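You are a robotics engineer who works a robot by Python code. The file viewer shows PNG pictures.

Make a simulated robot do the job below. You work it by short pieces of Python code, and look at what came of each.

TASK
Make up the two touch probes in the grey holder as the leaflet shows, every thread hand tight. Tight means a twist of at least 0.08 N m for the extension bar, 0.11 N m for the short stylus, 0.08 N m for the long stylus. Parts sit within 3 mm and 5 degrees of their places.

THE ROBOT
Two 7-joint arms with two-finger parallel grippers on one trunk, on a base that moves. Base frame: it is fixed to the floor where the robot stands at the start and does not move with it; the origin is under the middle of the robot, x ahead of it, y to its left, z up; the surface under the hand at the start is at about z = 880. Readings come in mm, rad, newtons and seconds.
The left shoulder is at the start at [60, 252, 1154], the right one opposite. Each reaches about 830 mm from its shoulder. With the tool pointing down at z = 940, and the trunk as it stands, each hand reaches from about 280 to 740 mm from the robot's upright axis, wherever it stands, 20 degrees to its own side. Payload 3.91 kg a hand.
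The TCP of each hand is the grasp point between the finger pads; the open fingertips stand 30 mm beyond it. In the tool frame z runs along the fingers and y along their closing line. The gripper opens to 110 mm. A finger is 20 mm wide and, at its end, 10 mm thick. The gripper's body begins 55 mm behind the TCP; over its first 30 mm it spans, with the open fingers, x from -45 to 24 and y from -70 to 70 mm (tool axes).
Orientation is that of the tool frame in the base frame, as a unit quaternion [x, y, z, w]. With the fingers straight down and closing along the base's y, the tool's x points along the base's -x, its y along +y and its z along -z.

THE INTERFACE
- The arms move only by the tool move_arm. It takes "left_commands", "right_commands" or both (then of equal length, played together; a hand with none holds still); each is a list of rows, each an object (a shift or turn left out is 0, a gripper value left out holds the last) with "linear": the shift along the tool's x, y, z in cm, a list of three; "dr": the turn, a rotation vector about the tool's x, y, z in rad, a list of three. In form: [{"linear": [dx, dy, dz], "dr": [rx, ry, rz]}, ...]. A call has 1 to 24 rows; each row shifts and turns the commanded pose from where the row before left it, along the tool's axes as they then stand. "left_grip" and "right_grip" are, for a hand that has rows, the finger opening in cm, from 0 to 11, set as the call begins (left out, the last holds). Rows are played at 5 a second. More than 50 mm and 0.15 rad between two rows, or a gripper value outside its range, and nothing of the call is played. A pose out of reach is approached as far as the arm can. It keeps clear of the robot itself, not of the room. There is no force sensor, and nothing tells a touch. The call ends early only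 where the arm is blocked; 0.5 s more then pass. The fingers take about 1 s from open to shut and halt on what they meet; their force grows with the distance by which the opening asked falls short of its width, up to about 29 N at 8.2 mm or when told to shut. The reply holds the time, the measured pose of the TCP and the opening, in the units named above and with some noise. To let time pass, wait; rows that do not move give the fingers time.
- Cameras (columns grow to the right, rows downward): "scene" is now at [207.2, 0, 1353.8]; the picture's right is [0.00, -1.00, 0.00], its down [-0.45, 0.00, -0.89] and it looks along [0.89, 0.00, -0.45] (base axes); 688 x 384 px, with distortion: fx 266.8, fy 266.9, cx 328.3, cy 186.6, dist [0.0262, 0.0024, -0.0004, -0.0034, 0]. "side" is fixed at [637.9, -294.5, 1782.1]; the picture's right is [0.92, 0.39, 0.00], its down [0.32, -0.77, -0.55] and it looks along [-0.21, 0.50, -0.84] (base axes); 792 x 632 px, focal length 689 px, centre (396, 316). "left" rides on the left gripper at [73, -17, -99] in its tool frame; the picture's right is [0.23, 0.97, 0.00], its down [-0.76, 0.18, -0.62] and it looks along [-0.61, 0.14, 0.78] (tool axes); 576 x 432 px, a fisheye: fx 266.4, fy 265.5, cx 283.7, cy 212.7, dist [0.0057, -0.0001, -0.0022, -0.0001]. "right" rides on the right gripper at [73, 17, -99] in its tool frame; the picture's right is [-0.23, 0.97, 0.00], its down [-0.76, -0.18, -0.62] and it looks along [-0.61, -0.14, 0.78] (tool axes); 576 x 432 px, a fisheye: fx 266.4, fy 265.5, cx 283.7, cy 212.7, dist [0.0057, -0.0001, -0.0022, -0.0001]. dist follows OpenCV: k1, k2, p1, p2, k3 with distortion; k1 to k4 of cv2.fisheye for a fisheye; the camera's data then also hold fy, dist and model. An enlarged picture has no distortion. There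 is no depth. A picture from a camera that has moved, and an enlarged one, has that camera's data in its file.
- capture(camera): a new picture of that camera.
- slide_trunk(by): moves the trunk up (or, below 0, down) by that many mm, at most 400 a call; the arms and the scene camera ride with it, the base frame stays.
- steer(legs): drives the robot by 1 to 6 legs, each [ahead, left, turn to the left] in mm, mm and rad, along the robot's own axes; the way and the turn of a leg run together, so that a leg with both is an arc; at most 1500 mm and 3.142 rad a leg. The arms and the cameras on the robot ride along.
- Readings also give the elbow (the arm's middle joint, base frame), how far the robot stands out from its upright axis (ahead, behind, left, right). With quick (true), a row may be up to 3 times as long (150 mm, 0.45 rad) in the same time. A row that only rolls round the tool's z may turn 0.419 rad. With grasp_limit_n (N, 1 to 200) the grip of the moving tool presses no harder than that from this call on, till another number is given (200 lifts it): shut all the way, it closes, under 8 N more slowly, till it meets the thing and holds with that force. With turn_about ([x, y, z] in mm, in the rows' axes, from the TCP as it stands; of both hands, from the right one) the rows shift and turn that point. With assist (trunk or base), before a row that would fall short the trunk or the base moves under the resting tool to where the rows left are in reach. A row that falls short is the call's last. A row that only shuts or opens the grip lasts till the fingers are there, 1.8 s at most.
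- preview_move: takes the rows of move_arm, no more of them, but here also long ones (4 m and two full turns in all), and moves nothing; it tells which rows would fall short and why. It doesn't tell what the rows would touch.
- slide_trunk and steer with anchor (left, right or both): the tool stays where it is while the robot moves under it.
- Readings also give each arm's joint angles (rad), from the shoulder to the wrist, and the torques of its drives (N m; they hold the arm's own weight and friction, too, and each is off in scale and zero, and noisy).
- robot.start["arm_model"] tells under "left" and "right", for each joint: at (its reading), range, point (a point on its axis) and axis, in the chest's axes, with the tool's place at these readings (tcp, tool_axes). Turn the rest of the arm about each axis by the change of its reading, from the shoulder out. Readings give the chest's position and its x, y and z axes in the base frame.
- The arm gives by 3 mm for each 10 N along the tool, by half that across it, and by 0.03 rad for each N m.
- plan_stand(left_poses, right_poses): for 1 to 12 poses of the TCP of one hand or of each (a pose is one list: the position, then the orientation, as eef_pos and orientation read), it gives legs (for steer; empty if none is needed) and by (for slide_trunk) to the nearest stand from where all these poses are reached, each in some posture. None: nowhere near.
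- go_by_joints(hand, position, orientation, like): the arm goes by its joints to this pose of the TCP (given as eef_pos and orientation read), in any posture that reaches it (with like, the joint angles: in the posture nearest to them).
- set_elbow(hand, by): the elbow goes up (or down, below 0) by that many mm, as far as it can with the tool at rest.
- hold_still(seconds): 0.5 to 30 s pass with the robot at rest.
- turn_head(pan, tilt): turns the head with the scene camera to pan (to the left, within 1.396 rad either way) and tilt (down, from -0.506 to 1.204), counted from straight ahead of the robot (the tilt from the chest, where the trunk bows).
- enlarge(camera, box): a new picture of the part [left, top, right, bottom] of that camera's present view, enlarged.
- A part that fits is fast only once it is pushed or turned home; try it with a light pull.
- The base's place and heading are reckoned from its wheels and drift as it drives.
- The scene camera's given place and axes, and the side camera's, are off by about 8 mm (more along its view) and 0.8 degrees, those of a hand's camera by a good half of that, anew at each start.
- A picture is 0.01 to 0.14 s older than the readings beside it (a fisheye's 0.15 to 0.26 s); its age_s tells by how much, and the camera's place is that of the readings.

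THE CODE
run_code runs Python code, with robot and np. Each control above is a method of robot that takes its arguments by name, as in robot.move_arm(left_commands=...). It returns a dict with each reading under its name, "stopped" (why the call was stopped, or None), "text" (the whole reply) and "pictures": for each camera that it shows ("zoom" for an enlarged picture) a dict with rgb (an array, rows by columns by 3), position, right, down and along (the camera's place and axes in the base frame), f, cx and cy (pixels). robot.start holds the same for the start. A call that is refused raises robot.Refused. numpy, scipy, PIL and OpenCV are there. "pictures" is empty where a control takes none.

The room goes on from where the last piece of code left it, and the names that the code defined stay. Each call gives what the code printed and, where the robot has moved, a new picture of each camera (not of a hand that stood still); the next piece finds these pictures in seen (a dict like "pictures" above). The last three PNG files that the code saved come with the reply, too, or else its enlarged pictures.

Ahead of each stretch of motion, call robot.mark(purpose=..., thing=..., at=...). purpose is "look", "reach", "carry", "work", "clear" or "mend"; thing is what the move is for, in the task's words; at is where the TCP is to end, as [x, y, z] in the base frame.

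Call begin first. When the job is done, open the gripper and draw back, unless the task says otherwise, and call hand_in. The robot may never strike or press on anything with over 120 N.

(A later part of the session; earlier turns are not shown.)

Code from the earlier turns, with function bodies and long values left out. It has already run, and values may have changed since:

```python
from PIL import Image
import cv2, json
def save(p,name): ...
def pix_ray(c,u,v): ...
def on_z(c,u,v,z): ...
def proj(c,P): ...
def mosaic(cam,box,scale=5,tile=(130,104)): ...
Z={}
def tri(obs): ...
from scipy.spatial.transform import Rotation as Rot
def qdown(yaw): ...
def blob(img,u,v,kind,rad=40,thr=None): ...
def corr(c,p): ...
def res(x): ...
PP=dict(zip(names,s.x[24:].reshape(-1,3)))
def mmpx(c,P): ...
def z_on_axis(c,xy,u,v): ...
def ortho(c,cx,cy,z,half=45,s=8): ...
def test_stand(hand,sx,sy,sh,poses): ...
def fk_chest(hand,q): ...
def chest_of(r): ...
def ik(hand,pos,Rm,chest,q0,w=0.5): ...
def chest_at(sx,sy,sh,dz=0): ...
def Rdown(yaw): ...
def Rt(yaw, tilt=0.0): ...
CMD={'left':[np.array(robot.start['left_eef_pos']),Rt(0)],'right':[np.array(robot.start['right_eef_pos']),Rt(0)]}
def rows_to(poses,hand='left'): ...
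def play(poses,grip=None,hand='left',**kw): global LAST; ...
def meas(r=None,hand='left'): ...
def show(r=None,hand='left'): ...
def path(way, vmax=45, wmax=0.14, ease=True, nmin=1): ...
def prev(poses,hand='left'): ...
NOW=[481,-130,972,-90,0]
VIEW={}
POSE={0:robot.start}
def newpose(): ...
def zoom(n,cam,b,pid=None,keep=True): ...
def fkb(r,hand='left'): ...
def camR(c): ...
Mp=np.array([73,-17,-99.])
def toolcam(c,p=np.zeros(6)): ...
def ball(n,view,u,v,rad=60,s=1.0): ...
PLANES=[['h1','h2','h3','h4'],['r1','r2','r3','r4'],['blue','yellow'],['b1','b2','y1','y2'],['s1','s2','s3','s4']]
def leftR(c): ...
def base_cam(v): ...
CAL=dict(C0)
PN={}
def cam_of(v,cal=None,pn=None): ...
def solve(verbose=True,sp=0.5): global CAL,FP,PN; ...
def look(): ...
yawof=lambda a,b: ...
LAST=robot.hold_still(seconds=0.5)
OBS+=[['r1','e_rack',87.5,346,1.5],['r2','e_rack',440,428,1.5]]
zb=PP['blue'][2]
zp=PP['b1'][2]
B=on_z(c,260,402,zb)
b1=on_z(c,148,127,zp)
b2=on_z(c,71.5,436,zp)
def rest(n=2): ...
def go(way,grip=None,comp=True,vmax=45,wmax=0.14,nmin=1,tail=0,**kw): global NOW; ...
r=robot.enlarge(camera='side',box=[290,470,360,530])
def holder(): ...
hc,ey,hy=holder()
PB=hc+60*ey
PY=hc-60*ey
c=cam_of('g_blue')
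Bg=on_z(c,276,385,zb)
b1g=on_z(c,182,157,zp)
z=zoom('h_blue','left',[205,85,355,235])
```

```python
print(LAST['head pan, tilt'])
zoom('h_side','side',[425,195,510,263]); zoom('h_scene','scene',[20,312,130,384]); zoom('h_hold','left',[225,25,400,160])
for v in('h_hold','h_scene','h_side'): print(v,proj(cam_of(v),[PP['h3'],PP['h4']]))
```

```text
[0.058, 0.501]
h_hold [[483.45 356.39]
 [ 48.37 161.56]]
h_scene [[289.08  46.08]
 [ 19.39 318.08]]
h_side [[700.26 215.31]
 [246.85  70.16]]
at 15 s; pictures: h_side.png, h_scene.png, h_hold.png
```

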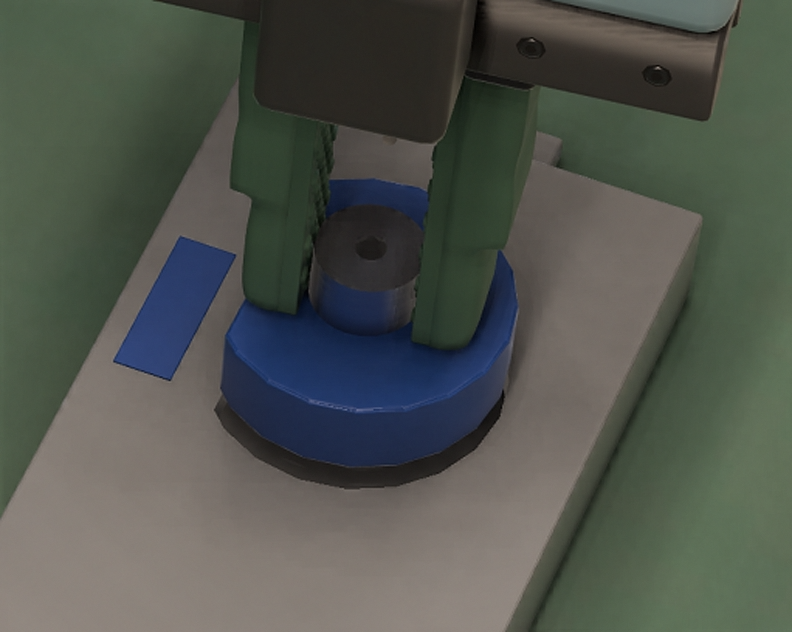

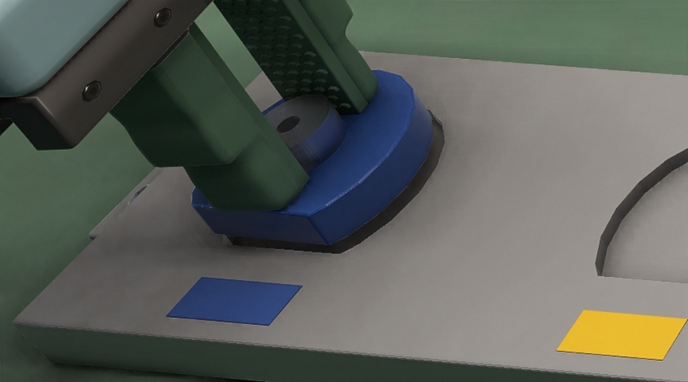

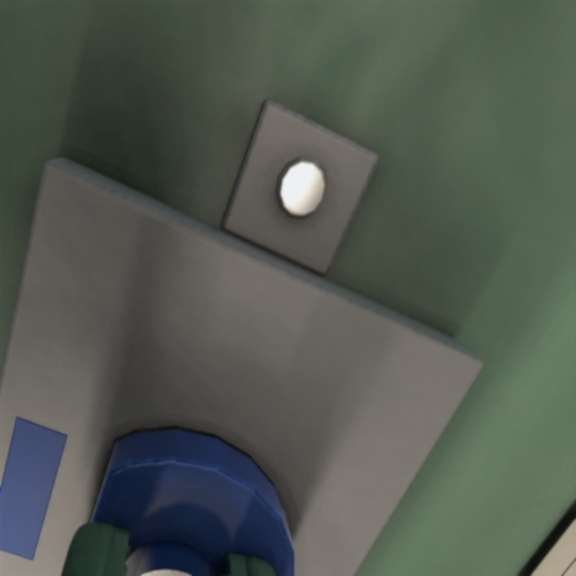

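```python
print(LAST['right_eef_pos'],LAST['right_orientation'],LAST['right_joint torques'],LAST['right_joint angles'])
OBS+=[['h3','h_hold',483,365,2],['h4','h_hold',47,164,2],['h3','h_side',702,215,1.5],['h4','h_scene',15,323,2],
 ['L1','h_side',180,237,1],['L2','h_side',235.5,254,1],['L3','h_side',170,380,1],['L4','h_side',113,362,1],
 ['L1','h_scene',166,317,1],['L2','h_scene',202.5,277,1],['L3','h_scene',303,285.5,1],['L4','h_scene',268.5,325,1],
 ['L1','h_blue',78,150,1],['L2','h_blue',145.5,175,1],['L3','h_blue',99.5,343,1],['L4','h_blue',38,323,1],
 ['hb','h_side',370,248,1],['hb','h_scene',288,124,1],['hb','h_blue',278.5,414.5,1],
 ['Y1','h_scene',584,310,1],['Y4','h_scene',555.5,351,1],['Y3','h_scene',664,360,1],
 ['Y1','holder',280,335,1],['Y4','holder',254,328,1],['Y3','holder',220,393,1],
 ['Y1','lholder',225,264,1],['Y4','lholder',232,241,1],['Y3','lholder',170,224,1],
 ['L1','lholder',446,307,1],['L2','lholder',436,325,1],['L3','lholder',381,311,1],['L4','lholder',392,290,1]]
PLANES[0]=['h1','h2','h3','h4','L1','L2','L3','L4','Y1','Y3','Y4']
solve()
def body_pts(P,yaw,r=27.,flat=19.,n=None):
    a=np.radians(np.arange(-126,127,18)); e=np.arccos(-flat/r); a=np.r_[-e,a,e]
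    xy=np.stack([r*np.cos(a),r*np.sin(a),0*a],1); return Rot.from_euler('z',yaw,degrees=True).apply(xy)+P
def overlay(v,curves,s=2,g=0.7):
    c=cam_of(v); im=cv2.resize(Z[v]['rgb'],None,fx=s,fy=s,interpolation=cv2.INTER_CUBIC); im=(255*(im/255.)**g).astype(np.uint8)
    for P,col in curves:
        uv=(proj(c,P)+.5)*s-.5
        cv2.polylines(im,[(uv*16).round().astype(np.int32)],True,col,1,cv2.LINE_AA,4)
    return im
hc,ey,hy=holder(); PB=hc+60*ey; PY=hc-60*ey; print(PB,PY,hy,PP['hb'],meas()[0])
cur=[(body_pts(PB,hy,27.6,19.6),(255,0,0)),(body_pts(PP['hb']-[0,0,12.6],-1.3),(0,255,0)),(body_pts(PP['hb']-[0,0,27.6],-1.3),(255,255,0))]
Image.fromarray(overlay('h_side',cur)[300:1100,300:1200]).save('o.png'); Image.fromarray(overlay('h_scene',cur)[50:600,300:1000]).save('o2.png'); Image.fromarray(overlay('h_blue',cur)[250:1050,250:1000]).save('o3.png')
```

```text
[289.4, -74.3, 1221.2] [0.0, 1.0, -0.001, 0.001] [15.12, 0.16, 4.79, -1.42, -0.03, -0.04, -0.1] [2.304, 0.332, -0.979, 2.039, -0.956, 2.005, -1.21]
cost 53.07295058497405 FP [9.96 0.89]
side [-5.13 -5.09  1.41] [-0.    0.11  0.02]
scene [-1.47  4.93  2.47] [-0.07  0.41  0.07]
right [ 5.19  0.58 -7.93] [-0.25  0.32 -0.27]
left [ 3.1 -3.   3.6] [-0.07  0.23 -0.8 ]
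('left', 0) [ 0.52 -0.45  0.46] [-0.12 -0.86  0.52]
('left', 2) [0.41 0.01 0.09] [-0.03 -0.18 -0.09]
('left', 3) [-0.48  0.06 -0.35] [ 0.07  0.35 -0.1 ]
('left', 5) [-0.23  0.02 -0.07] [ 0.38  0.18 -0.2 ]
('left', 8) [-0.09  0.12 -0.16] [0.14 0.09 0.04]
('scene', 0) [-0.07  0.03  0.01] [ 0.03  0.06 -0.03]
('scene', 8) [ 0.06 -0.01 -0.07] [-0.06 -0.04 -0.07]
L1 [413.23 446.75 901.58] sd [0.55 0.61 1.09] max res 1.2
L2 [424.03 446.56 901.67] sd [0.55 0.61 1.09] max res 1.2
L3 [423.39 414.58 901.66] sd [0.53 0.6  1.09] max res 1.1
L4 [412.42 414.78 901.61] sd [0.53 0.6  1.09] max res 0.7
Y1 [421.2  326.92 901.63] sd [0.5 0.6 1.1] max res 2.2
Y3 [409.66 294.64 901.57] sd [0.48 0.57 1.1 ] max res 1.4
Y4 [410.2  327.01 901.59] sd [0.49 0.58 1.1 ] max res 0.7
b1 [ 465.97 -102.45  895.73] sd [0.42 0.69 1.14] max res 1.7
b2 [ 458.09 -138.8   895.66] sd [0.44 0.73 1.14] max res 1.2
blue [ 480.25 -124.59  908.25] sd [0.44 0.71 1.12] max res 0.5
ext [563.    67.62 967.66] sd [0.51 0.62 1.15] max res 0.5
h1 [403.77 251.52 901.54] sd [0.52 0.61 1.1 ] max res 1.5
h2 [492.72 249.7  901.55] sd [0.51 0.6  1.1 ] max res 1.3
h3 [498.46 488.03 901.59] sd [0.63 0.68 1.1 ] max res 0.9
h4 [409.91 489.98 901.49] sd [0.62 0.68 1.1 ] max res 1.4
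hb [452.39 430.8  933.06] sd [0.54 0.6  1.07] max res 0.7
long [ 559.96  -51.97 1000.49] sd [0.55 0.66 1.06] max res 1.1
r1 [530.02 -81.01 895.82] sd [0.45 0.68 1.15] max res 1.5
r2 [589.5  -82.52 895.88] sd [0.55 0.7  1.16] max res 1.5
r3 [595.34 166.28 895.78] sd [0.52 0.64 1.15] max res 2.3
r4 [535.57 167.5  895.81] sd [0.6  0.66 1.16] max res 2.0
s1 [537.9  160.61 902.57] sd [0.46 0.59 1.15] max res 0.4
s2 [593.01 159.42 902.57] sd [0.51 0.62 1.15] max res 0.5
s3 [591.52 104.29 902.57] sd [0.5  0.63 1.15] max res 0.1
s4 [536.62 105.64 902.55] sd [0.45 0.6  1.15] max res 0.2
short [561.56   7.88 943.4 ] sd [0.5  0.62 1.11] max res 0.7
star [564.88 131.99 908.82] sd [0.48 0.63 1.2 ] max res 0.5
y1 [761.48 161.71 895.61] sd [0.7  0.77 1.14] max res 1.3
y2 [751.82 125.44 895.69] sd [0.69 0.75 1.14] max res 0.6
yellow [774.65 138.81 908.29] sd [0.73 0.78 1.13] max res 0.5
[452.71 429.79 901.54] [449.72 309.83 901.54] -1.4274716800587193 [452.39 430.8  933.06] [452.6 430.6 951.6]
at 15 s; pictures: o.png, o2.png, o3.png
```

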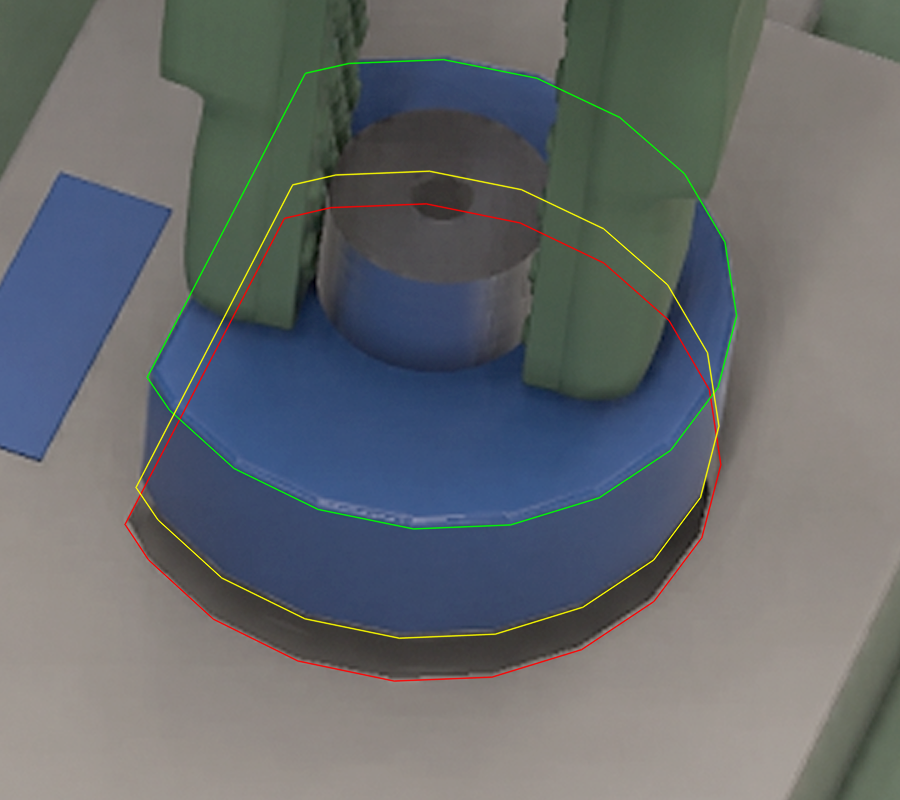

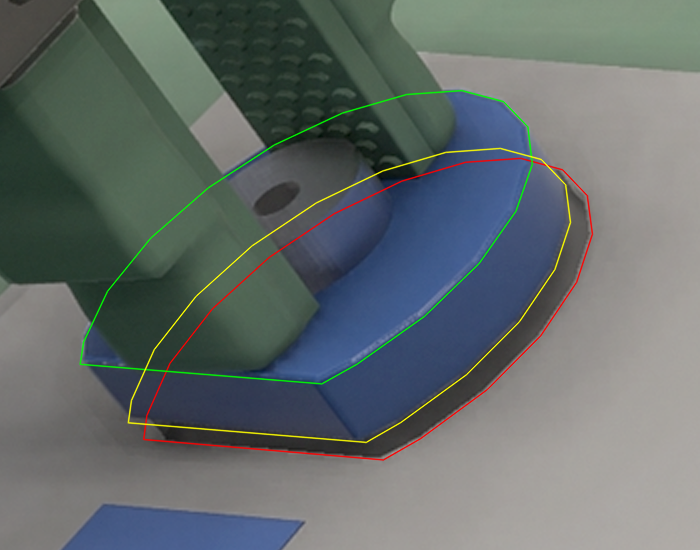

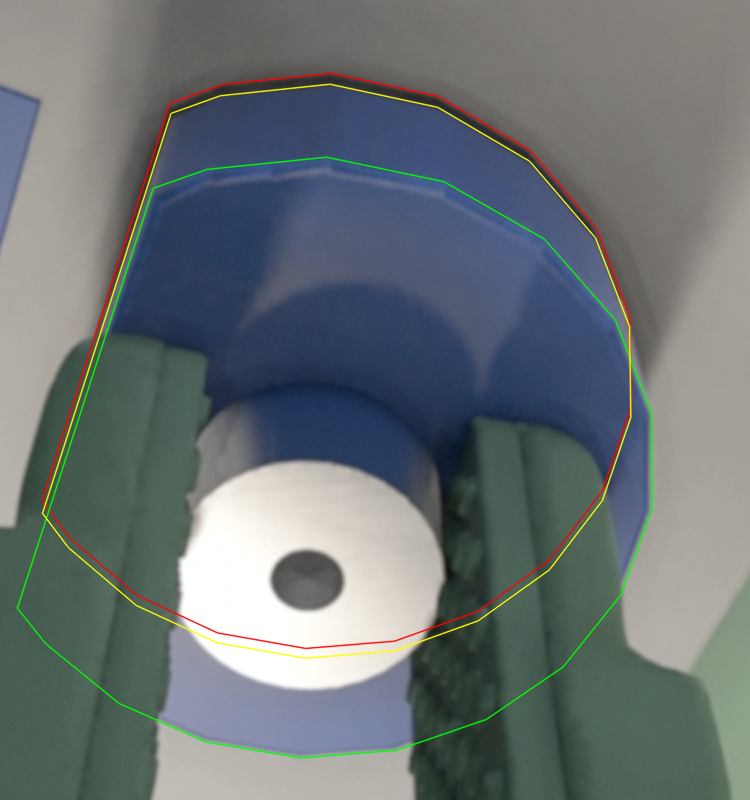

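```python
def rel(steps,grip=None,tail=2,**kw):
    # steps: cumulative offsets (dx,dy,dz[,dyaw]) from the present command, one per row
    global NOW
    W=[[NOW[0]+s[0],NOW[1]+s[1],NOW[2]+s[2],NOW[3]+(s[3] if len(s)>3 else 0),NOW[4]] for s in steps]
    P=[(np.array(w[:3]),Rt(w[3],w[4])) for w in W]; P+=[P[-1]]*tail
    r=play(P,grip,**kw); NOW=W[-1]; return r
def campose():
    c=robot.capture(camera='left')['pictures']['left']; R=leftR(c); return c['position']-R@Mp,R
def show(r=None,hand='left'):
    r=r or LAST; p,R=meas(r,hand); pc,Rc=campose()
    print('t',r['t'],'pos',p,'err',p-CMD[hand][0],'camerr',pc-CMD[hand][0],'rot mrad',1000*Rot.from_matrix(Rc@CMD[hand][1].T).as_rotvec(),'gap',r[hand+'_finger_gap'],'\n  q',r[hand+'_joint angles'],'tau',r[hand+'_joint torques'])
show()
rel([(.3,-.85,-1),(.3,-.85,-2.5),(.3,-.85,-4.5),(.3,-.85,-6.5)]); show()
look(); zoom('i_side','side',[425,195,510,263]); zoom('i_scene','scene',[20,312,130,384]); zoom('i_blue','left',[205,85,355,235])
```

```text
t 14.5 pos [452.6 430.6 951.6] err [-0.19  0.62  0.8 ] camerr [-2.51  1.5   2.05] rot mrad [4.9  0.17 0.13] gap 18.8 
  q [1.957, 1.307, -1.559, 1.857, 1.546, -1.545, -0.92] tau [12.11, 0.32, 7.67, 0.15, 0.08, 0.06, -0.16]
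t 15.8 pos [452.2 429.2 944.5] err [-0.89  0.07  0.2 ] camerr [-0.53  1.67  0.58] rot mrad [ 4.66 -0.51  1.76] gap 18.8 
  q [1.944, 1.304, -1.562, 1.857, 1.538, -1.529, -0.915] tau [11.61, 0.25, 7.7, 0.22, 0.19, 0.16, -0.18]
at 16 s; pictures: scene, left, side, i_side.png, i_scene.png, i_blue.png
```

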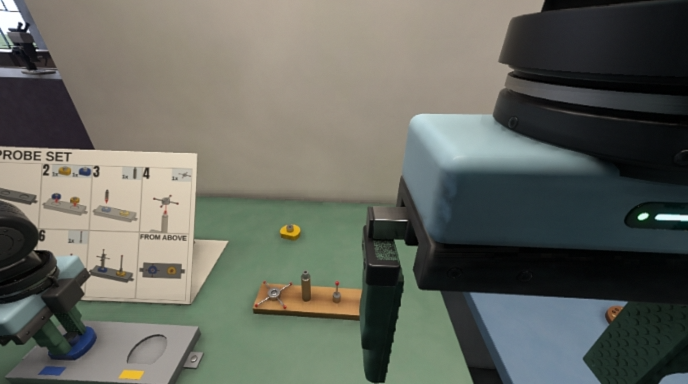

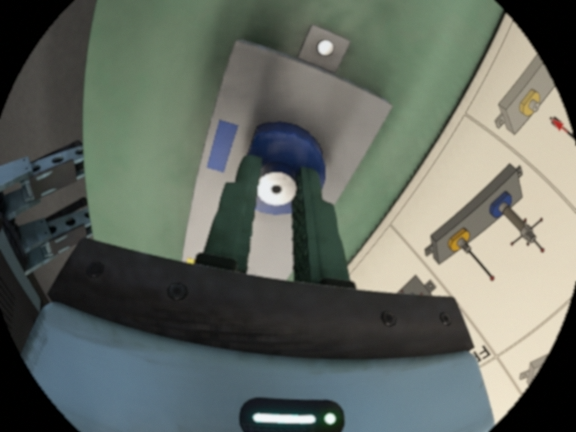

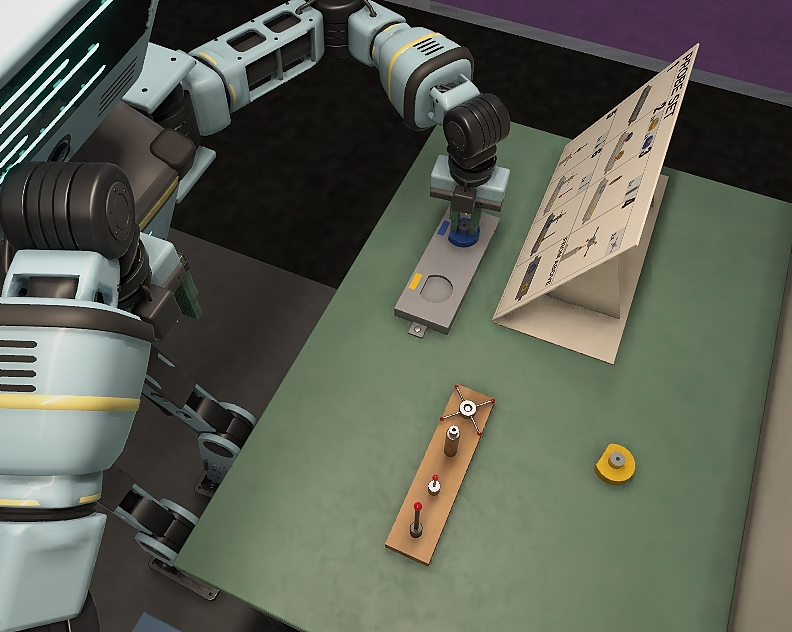

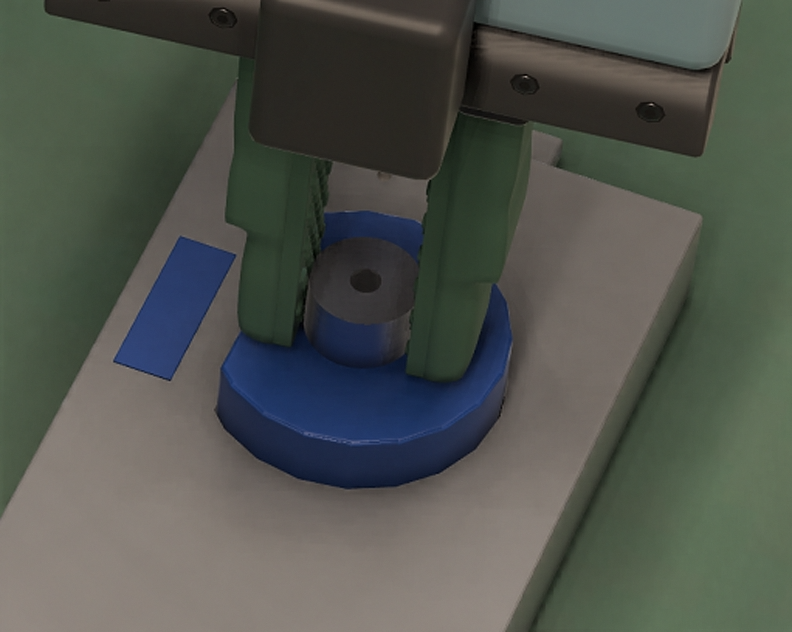

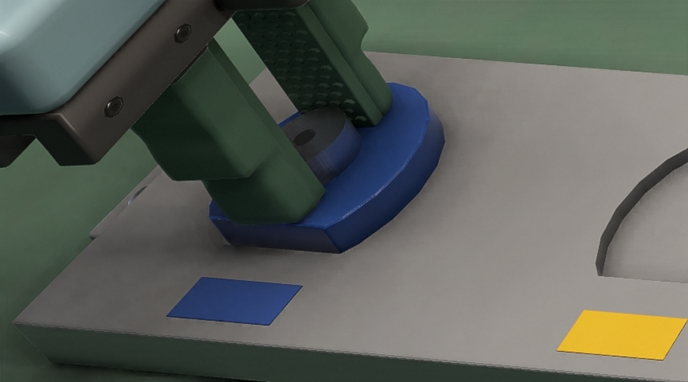

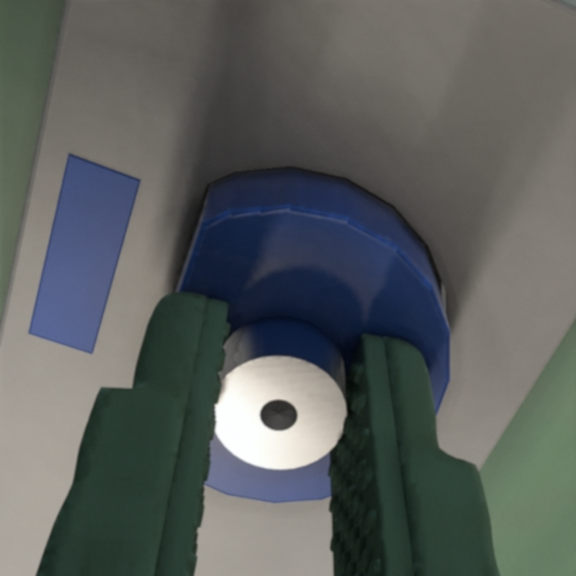

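```python
OBS+=[['L1','i_scene',166,317,1],['L3','i_scene',303,285.5,1],['L1','i_blue',69.5,154,1],['L2','i_blue',140,180,1],['L3','i_blue',93,353,1],['L4','i_blue',28.5,333,1],
 ['ib','i_side',365.5,280.5,1],['ib','i_scene',304,137.5,1],['ib','i_blue',278.5,414.5,1]]
solve(False); print(PP['ib']-PP['hb'],PP['ib'])
robot.mark(purpose='work',thing='blue probe body',at=[452.5,429.6,941])
rel([(0,0,-1.5),(0,0,-3),(0,0,-4.5),(0,0,-6)]); show()
look(); zoom('j_side','side',[425,195,510,263]); zoom('j_scene','scene',[20,312,130,384]); zoom('j_blue','left',[205,85,355,235])
```

```text
[ 0.31 -1.61 -6.8 ] [452.44 429.2  926.22]
t 17.1 pos [452.  430.  942.1] err [-1.09  0.87  3.8 ] camerr [-1.07  1.74  3.34] rot mrad [-0.54 -0.24  1.52] gap 18.8 
  q [1.936, 1.304, -1.562, 1.854, 1.538, -1.518, -0.918] tau [10.12, -0.9, 6.09, 0.83, 0.57, 0.63, -0.18]
at 17 s; pictures: scene, side, j_side.png, j_scene.png, j_blue.png
```

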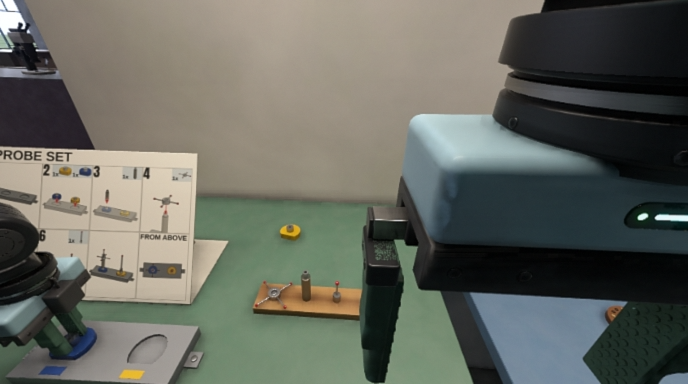

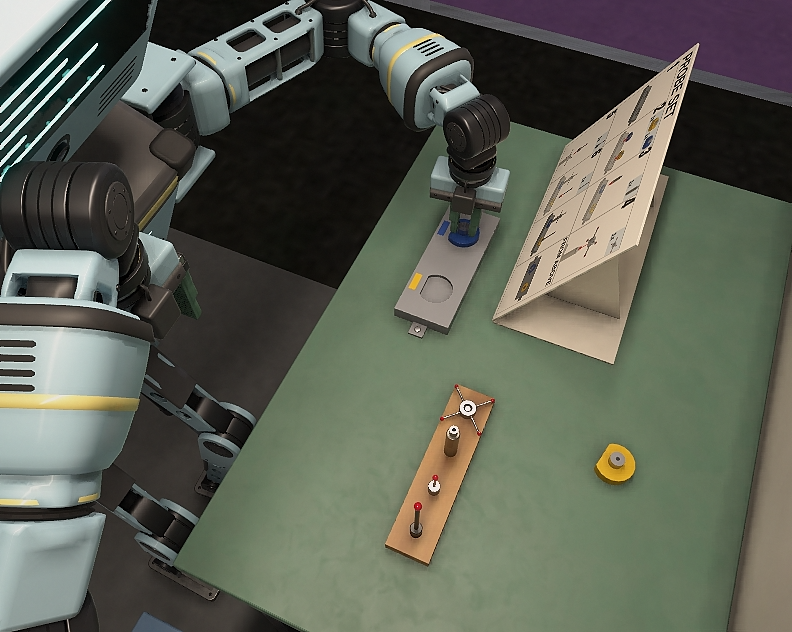

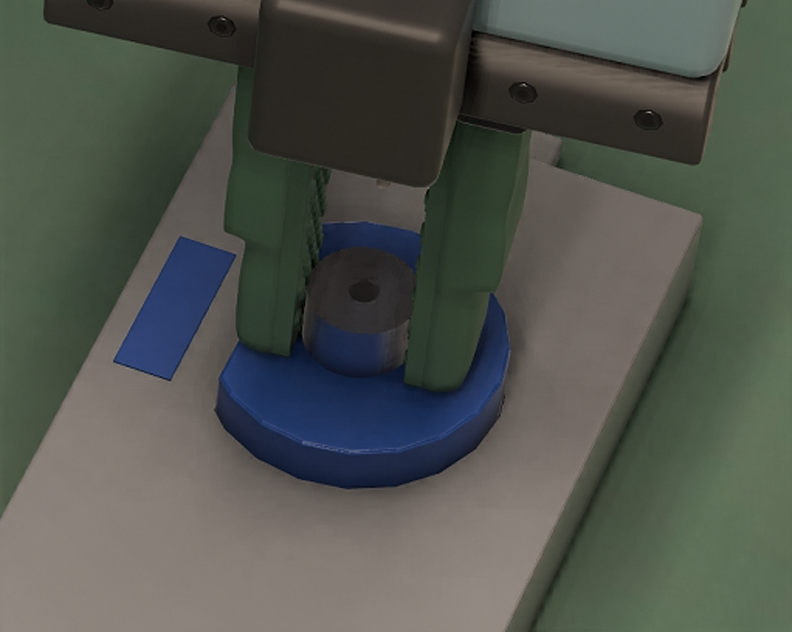

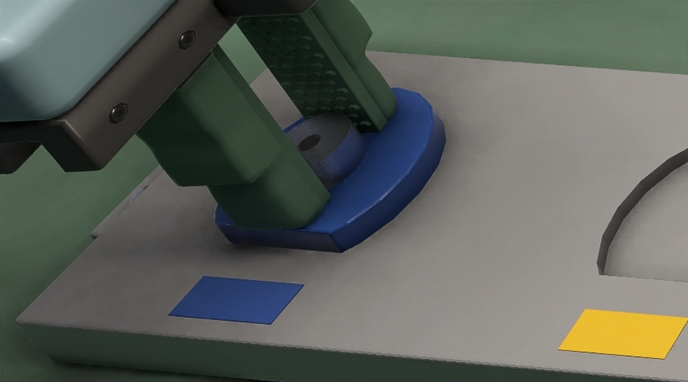

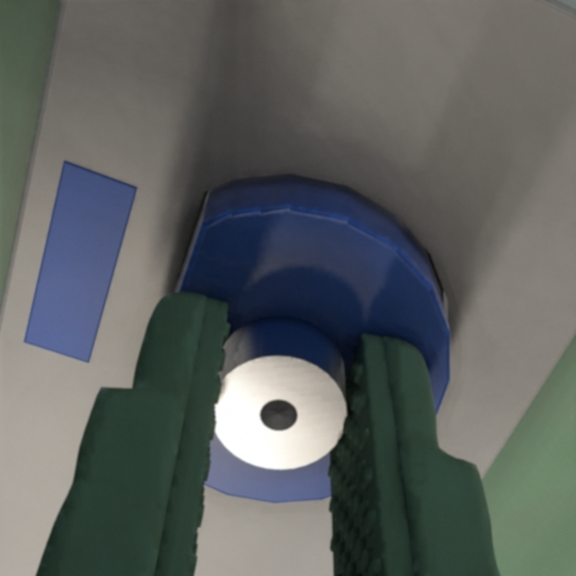

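```python
OBS+=[['L1','j_scene',168,316,1],['L3','j_scene',305,284,1],['L1','j_blue',65,160.5,1],['L2','j_blue',137,187,1],['L3','j_blue',89,362.5,1],['L4','j_blue',24,343,1],
 ['jb','j_side',363.5,290.5,1],['jb','j_scene',309.5,142.5,1],['jb','j_blue',278.5,414.5,1]]
solve(False); hc,ey,hy=holder(); PB=hc+60*ey; PY=hc-60*ey; print(PP['jb'],PB,'above holder',PP['jb'][2]-hc[2])
z=zoom('j_pock','side',[405,260,465,320],keep=False)
Image.fromarray(overlay('j_pock',[(body_pts(PY,hy,27.5,19.5),(255,0,0)),(body_pts(PY-[0,0,6],hy,27.5,19.5),(0,255,0))])[200:1050,350:1300]).save('o.png')
print('body height',PP['blue'][2]-z_on_axis(cam_of('sblue'),PP['b2'],416,333))
```

```text
[452.23 429.5  923.36] [452.29 429.91 901.55] above holder 21.808980124415143
body height 27.542268696684573
at 17 s; pictures: o.png
```

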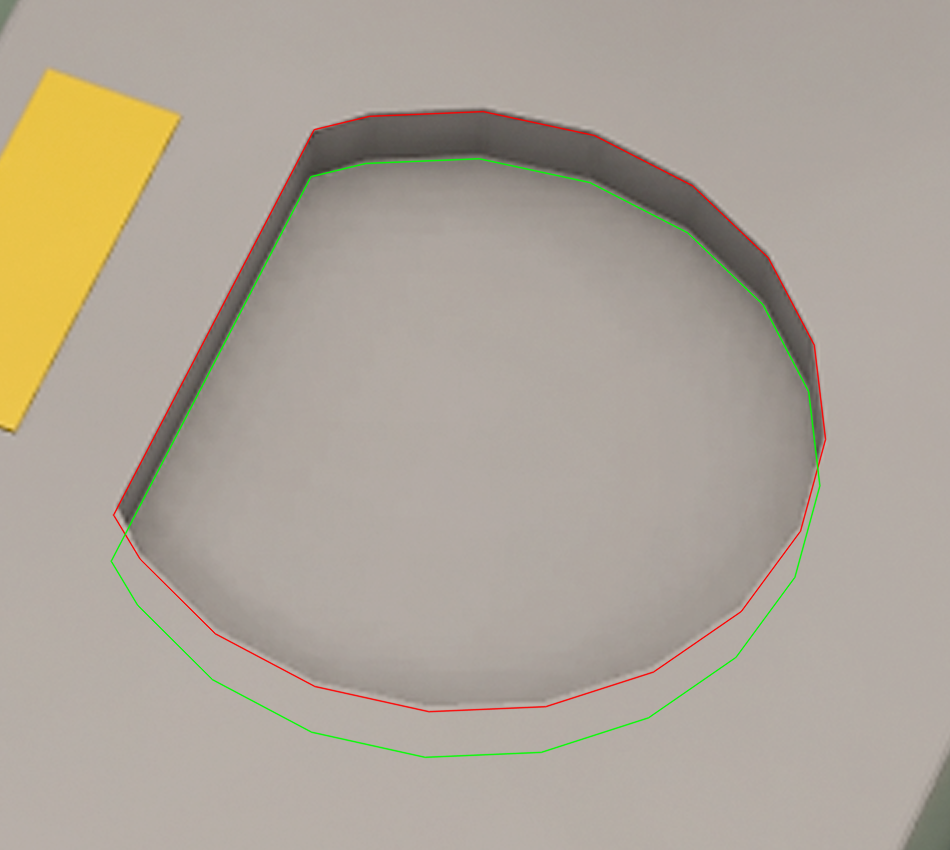

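```python
rel([(0,0,-1.5),(0,0,-3),(0,0,-3),(0,0,0),(0,0,3),(0,0,5)]); show()
look(); zoom('k_side','side',[425,195,510,263]); zoom('k_blue','left',[205,85,355,235])
```

```text
t 18.9 pos [453.5 430.  943.8] err [0.41 0.87 0.5 ] camerr [-2.8   2.2   0.25] rot mrad [0.15 1.78 1.18] gap 18.8 
  q [1.936, 1.302, -1.557, 1.854, 1.539, -1.527, -0.916] tau [12.29, -0.37, 8.13, 1.17, 0.47, 0.58, -0.14]
at 19 s; pictures: scene, side, k_side.png, k_blue.png
```

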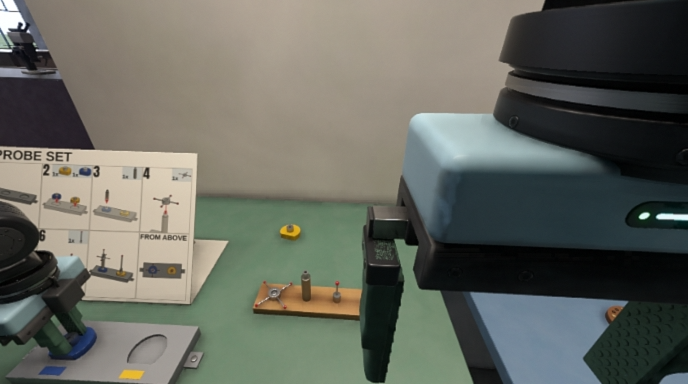

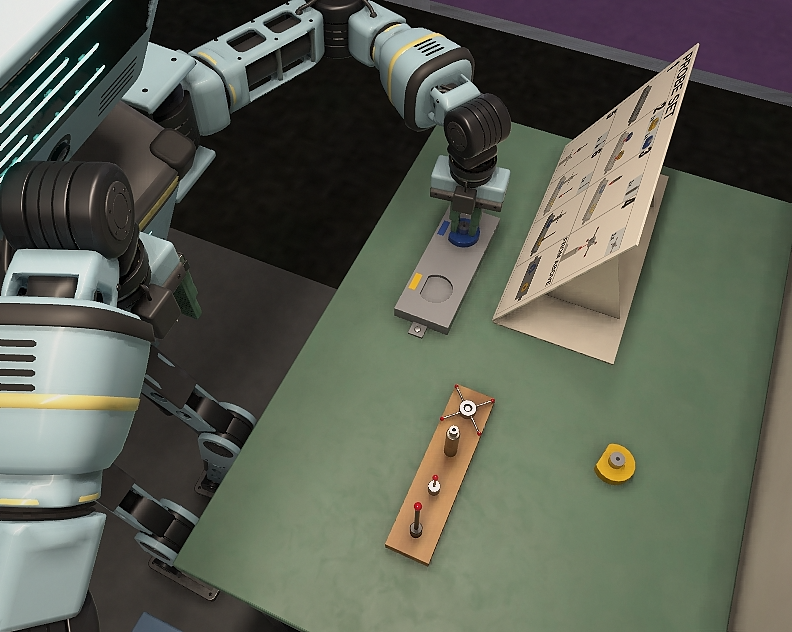

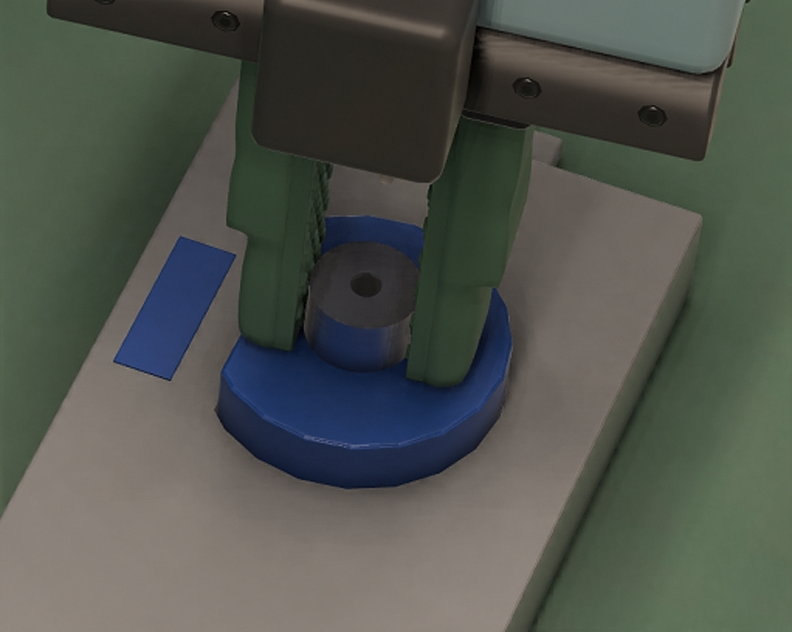

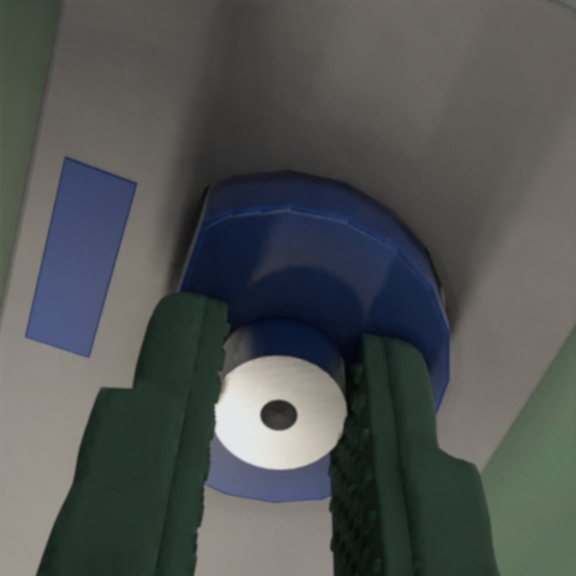

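```python
rel([(0.2,0.2,-1.5),(0.2,0.2,-2.8)],tail=0)
Yw=PP['yellow']; zpl=PP['y1'][2]; yyaw=yawof(PP['y1'],PP['y2']); print(Yw,zpl,yyaw)
TL=26; YY=-9
Ry=Rt(YY,TL); GY=np.array([Yw[0],Yw[1],zpl+1.7+6*np.sin(np.radians(TL))])-Ry@np.array([4,0,30]); print('grasp TCP',GY)
way=[NOW,[NOW[0],NOW[1]-1,975,-84,0],[460,390,1005,-76,2],[505,250,1020,-48,11],[625,165,1010,-19,22],[GY[0]-12,GY[1]+2,GY[2]+40,YY,TL]]
P=path(way); print(len(P),prev(P+[(GY,Ry)]))
robot.mark(purpose='clear',thing='blue probe body',at=[452,429,975])
play(rest(1),grip=36)
robot.mark(purpose='reach',thing='yellow probe body',at=list(map(float,GY)))
play(P+[P[-1]]); NOW=way[-1]; show()
look(); z=zoom('l_yel','left',[215,75,345,205]); print(proj(cam_of('l_yel'),[PP['yellow'],PP['y1'],PP['y2']]))
zoom('l_side','side',[435,205,495,265]); zoom('l_scene','scene',[20,312,130,384])
```

```text
[774.52 139.13 908.34] 895.6568776168392 -14.864503646572889
grasp TCP [765.08 140.63 928.7 ]
14 every row is in reach
t 23.6 pos [752.3 143.6 969.8] err [-0.78  0.97  1.1 ] camerr [0.97 0.76 1.15] rot mrad [-1.95  1.47  1.42] gap 36.1 
  q [1.979, 0.194, -1.534, 0.726, 1.353, -1.15, 0.415] tau [22.38, 0.23, 4.59, 0.2, -0.13, 0.6, -0.13]
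[[289.61 320.43]
 [449.37 218.69]
 [216.75 136.67]]
at 24 s; pictures: scene, left, side, l_yel.png, l_side.png, l_scene.png
```

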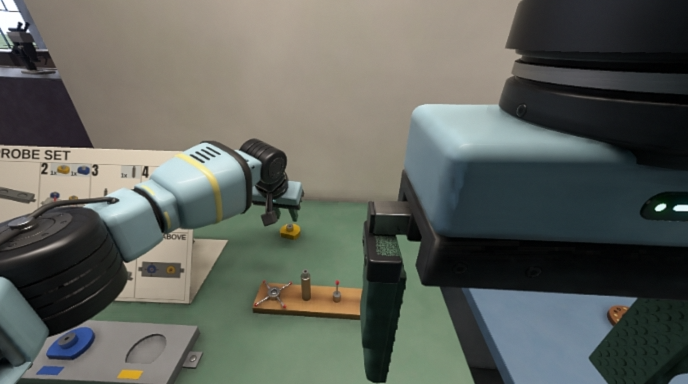

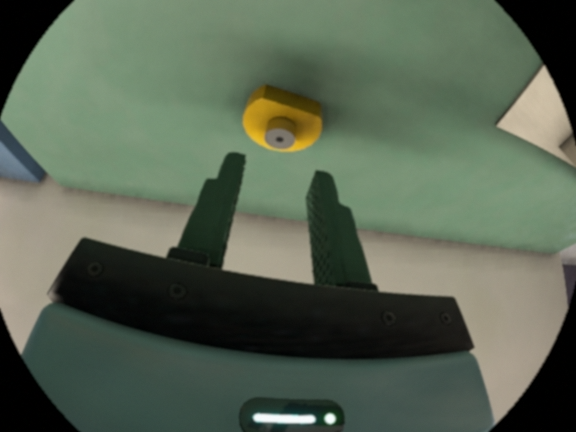

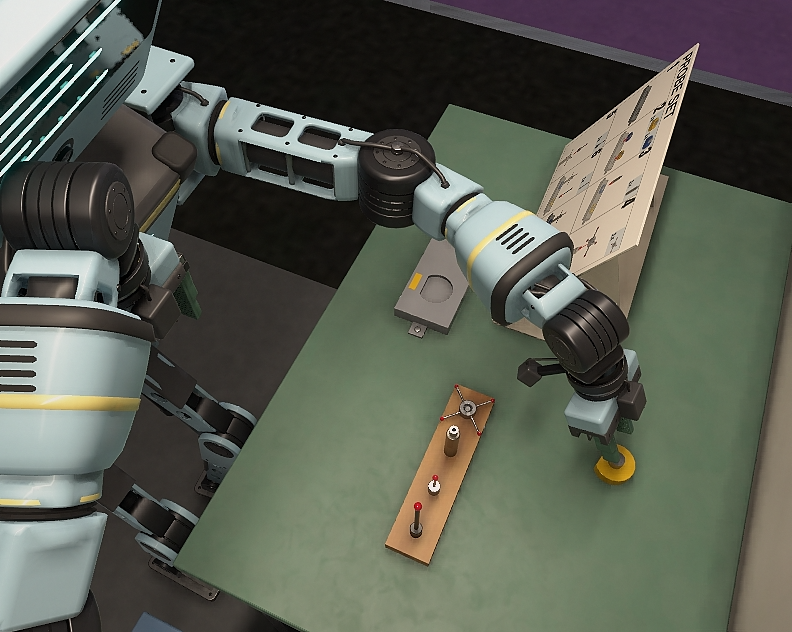

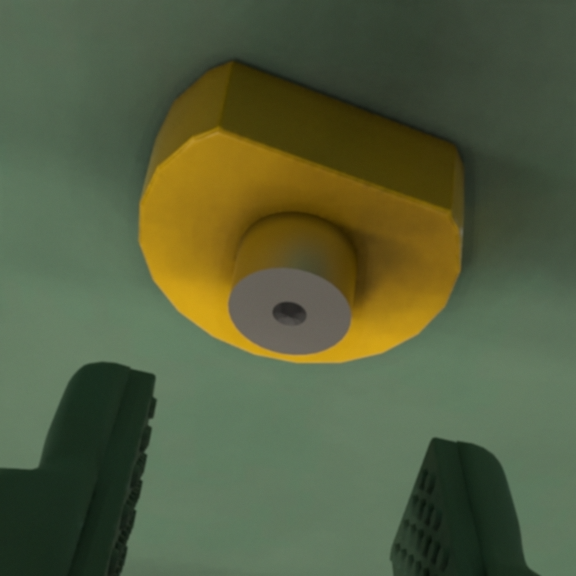

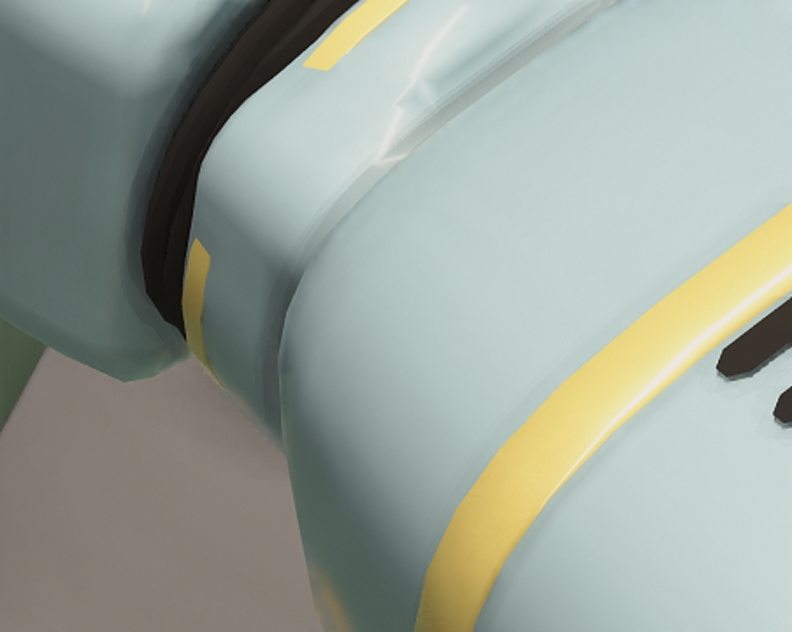

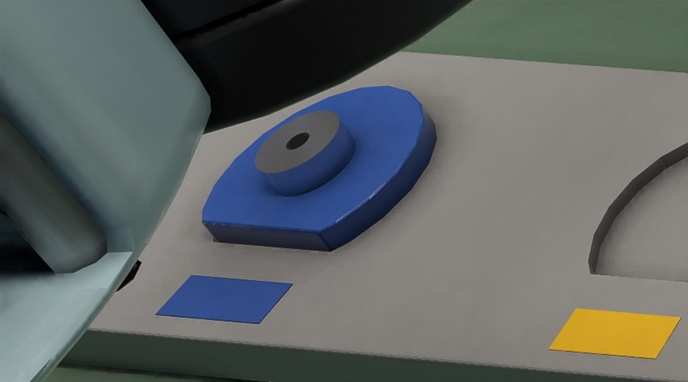

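```python
def base_cam(v):
    cam,pid=VIEW[v]; c=dict(Z[v])
    if cam=='left':
        R=leftR(c); c['position']=0.6*(np.array(POSE[pid]['left_eef_pos'])+R@Mp)+0.4*np.array(c['position'])
    return c
OBS+=[['yellow','l_yel',289.5,313,1],['y1','l_yel',451,211,1.5],['y2','l_yel',219,129,1.5]]
solve(False,sp=0.7); print(CAL['left'][:3],np.degrees(CAL['left'][3:]),{k:v[:3].round(1).tolist() for k,v in PN.items()})
Yw=PP['yellow']; zpl=PP['y1'][2]; yyaw=yawof(PP['y1'],PP['y2']); print(Yw,zpl,yyaw)
def truepos(v):
    c=cam_of(v); tc=toolcam(Z[v],CAL['left']); R=camR(c)@camR(tc).T; return c['position']-R@tc['position'],R
print(truepos('l_yel')[0]-CMD['left'][0])
GY=np.array([Yw[0],Yw[1],zpl+1.7+6*np.sin(np.radians(TL))])-Ry@np.array([4,0,30])
go([[GY[0]-2,GY[1]+.3,GY[2]+16,YY,TL],[*GY,YY,TL]],comp=[0,.8,1.3],vmax=15,tail=2); show()
look(); z=zoom('m_yel','left',[215,105,345,235]); print(proj(cam_of('m_yel'),[PP['yellow'],PP['y1'],PP['y2']]))
zoom('m_side','side',[575,430,655,500]); zoom('m_scene','scene',[260,205,320,245])
```

```text
[ 2.89 -2.87  3.82] [-0.01  0.31 -0.8 ] {('left', 0): [0.7, -0.6, 0.3], ('left', 2): [0.3, 0.0, -0.0], ('left', 3): [-0.5, -0.1, -0.4], ('left', 5): [-0.2, 0.0, -0.2], ('left', 8): [0.2, 0.4, -0.5], ('left', 9): [-0.2, 0.2, 0.5], ('left', 10): [0.1, -0.3, -0.1], ('left', 12): [-0.1, -0.1, 0.3], ('scene', 0): [-0.1, -0.0, 0.1], ('scene', 8): [0.1, -0.0, -0.1], ('scene', 9): [0.0, 0.0, -0.0], ('scene', 10): [-0.0, 0.1, -0.1]}
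[774.56 138.93 907.69] 894.9537878106668 -14.856673025715265
[-0.16  0.81  1.38]
t 24.9 pos [765.1 141.  928.1] err [-0.02  1.38  1.4 ] camerr [0.07 0.38 1.36] rot mrad [-1.7   2.33  1.48] gap 36.1 
  q [1.911, 0.094, -1.513, 0.524, 1.347, -1.075, 0.311] tau [23.15, 0.08, 3.2, 0.95, -0.03, 0.5, -0.17]
[[277.01 364.83]
 [483.68 241.96]
 [181.72 147.08]]
at 25 s; pictures: scene, left, side, m_yel.png, m_side.png, m_scene.png
```

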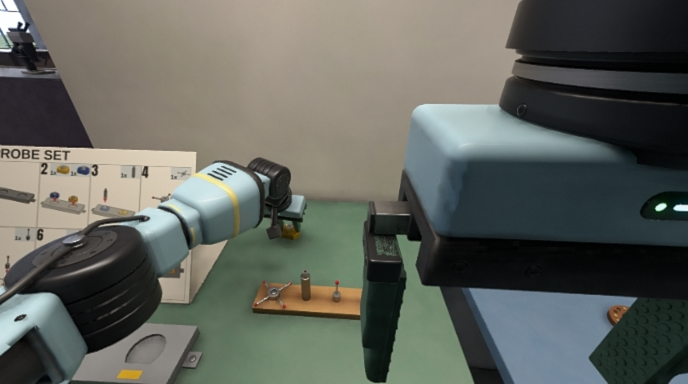

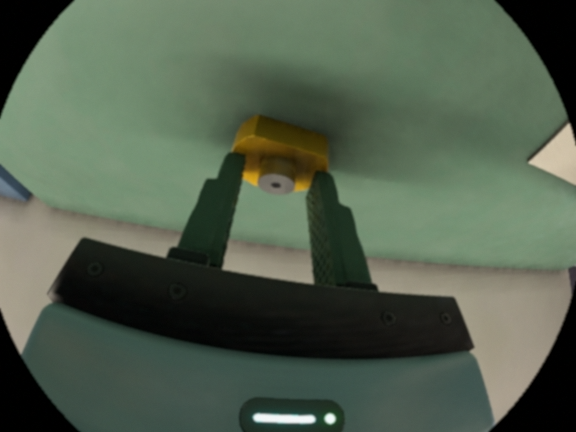

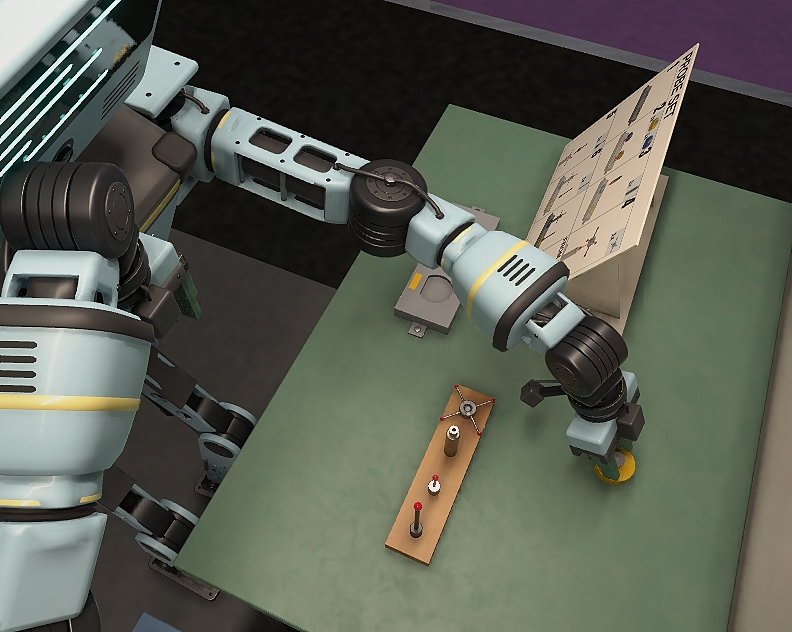

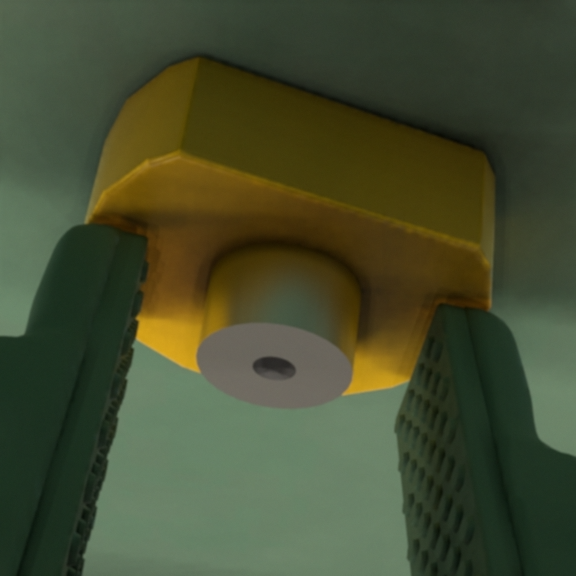

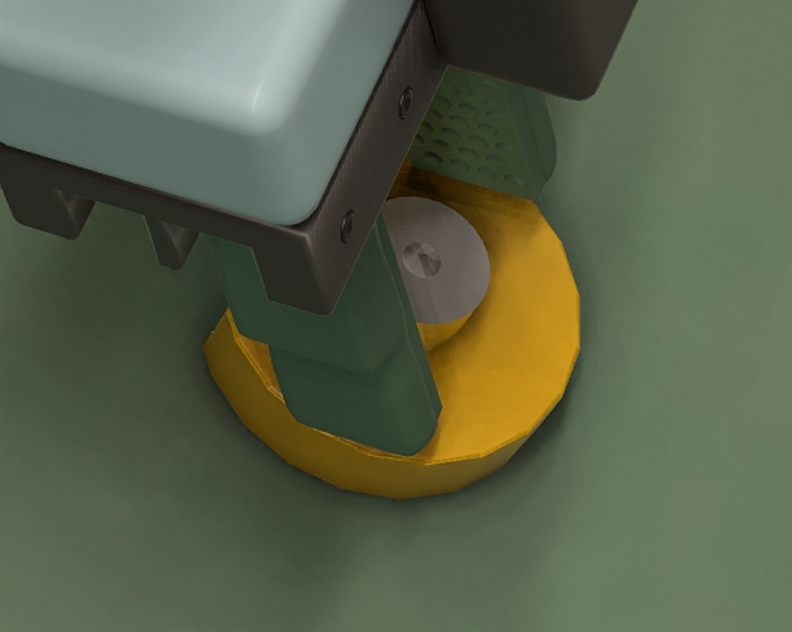

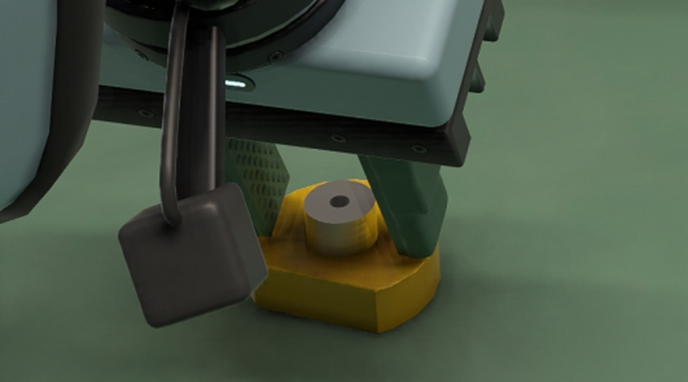

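```python
OBS+=[['yellow','m_yel',274,368,1],['y1','m_yel',481,246,1.5],['y2','m_yel',180,151,1.5],['yellow','m_scene',339.5,201,1]]
solve(False,sp=0.7)
pt,Rtool=truepos('m_yel'); inY=Rtool.T@(PP['yellow']-pt); print('in hand',inY)
play(rest(2),grip=0); show(); look(); z=zoom('n_yel','left',[215,105,345,235])
assert 16<LAST['left_finger_gap']<21
hc,ey,hy=holder(); PB=hc+60*ey; PY=hc-60*ey; yyaw=yawof(PP['y1'],PP['y2']); Y2=YY+hy-yyaw
T=PY+[0,0.3,27.5+4.5]-Rt(Y2,TL)@np.array([inY[0],0,inY[2]]); print(T,Y2)
way=[[GY[0]-3,GY[1]+1,GY[2]+25,YY,TL],[715,147,985,YY+1,TL],[590,175,998,-3,TL],[475,270,988,2,TL],[T[0]+1,T[1]-2,T[2]+13,Y2,TL],[*T,Y2,TL]]
t=prev(path([NOW]+way)); print(t); assert 'every row' in t
robot.mark(purpose='carry',thing='yellow probe body',at=[float(T[0]),float(T[1]),float(T[2]-10.5)])
go(way,comp=[-.3,.6,1.0],tail=2); show()
look(); zoom('o_yel','left',[205,65,365,235]); zoom('o_side','side',[395,250,480,318]); zoom('o_scene','scene',[95,312,205,384])
```

```text
in hand [-0.13 -0.39 22.31]
t 25.9 pos [765.1 140.8 928.1] err [-0.02  1.18  1.4 ] camerr [0.08 0.26 1.37] rot mrad [-1.7   2.23  1.28] gap 19.4 
  q [1.911, 0.094, -1.515, 0.525, 1.347, -1.075, 0.311] tau [22.9, -0.22, 3.41, 0.28, 0.04, 0.42, -0.19]
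[439.35 309.7  953.32] 4.472830687577158
every row is in reach
t 28.7 pos [438.1 308.2 953.7] err [-1.55 -0.9   1.38] camerr [-2.55 -1.91  0.06] rot mrad [-3.46 -2.36 -0.63] gap 19.4 
  q [1.943, 1.269, -1.616, 2.356, 1.052, -1.339, 1.234] tau [10.77, -0.26, 6.73, -0.11, -0.21, 0.17, -0.23]
at 29 s; pictures: scene, left, side, o_yel.png, o_side.png, o_scene.png
```

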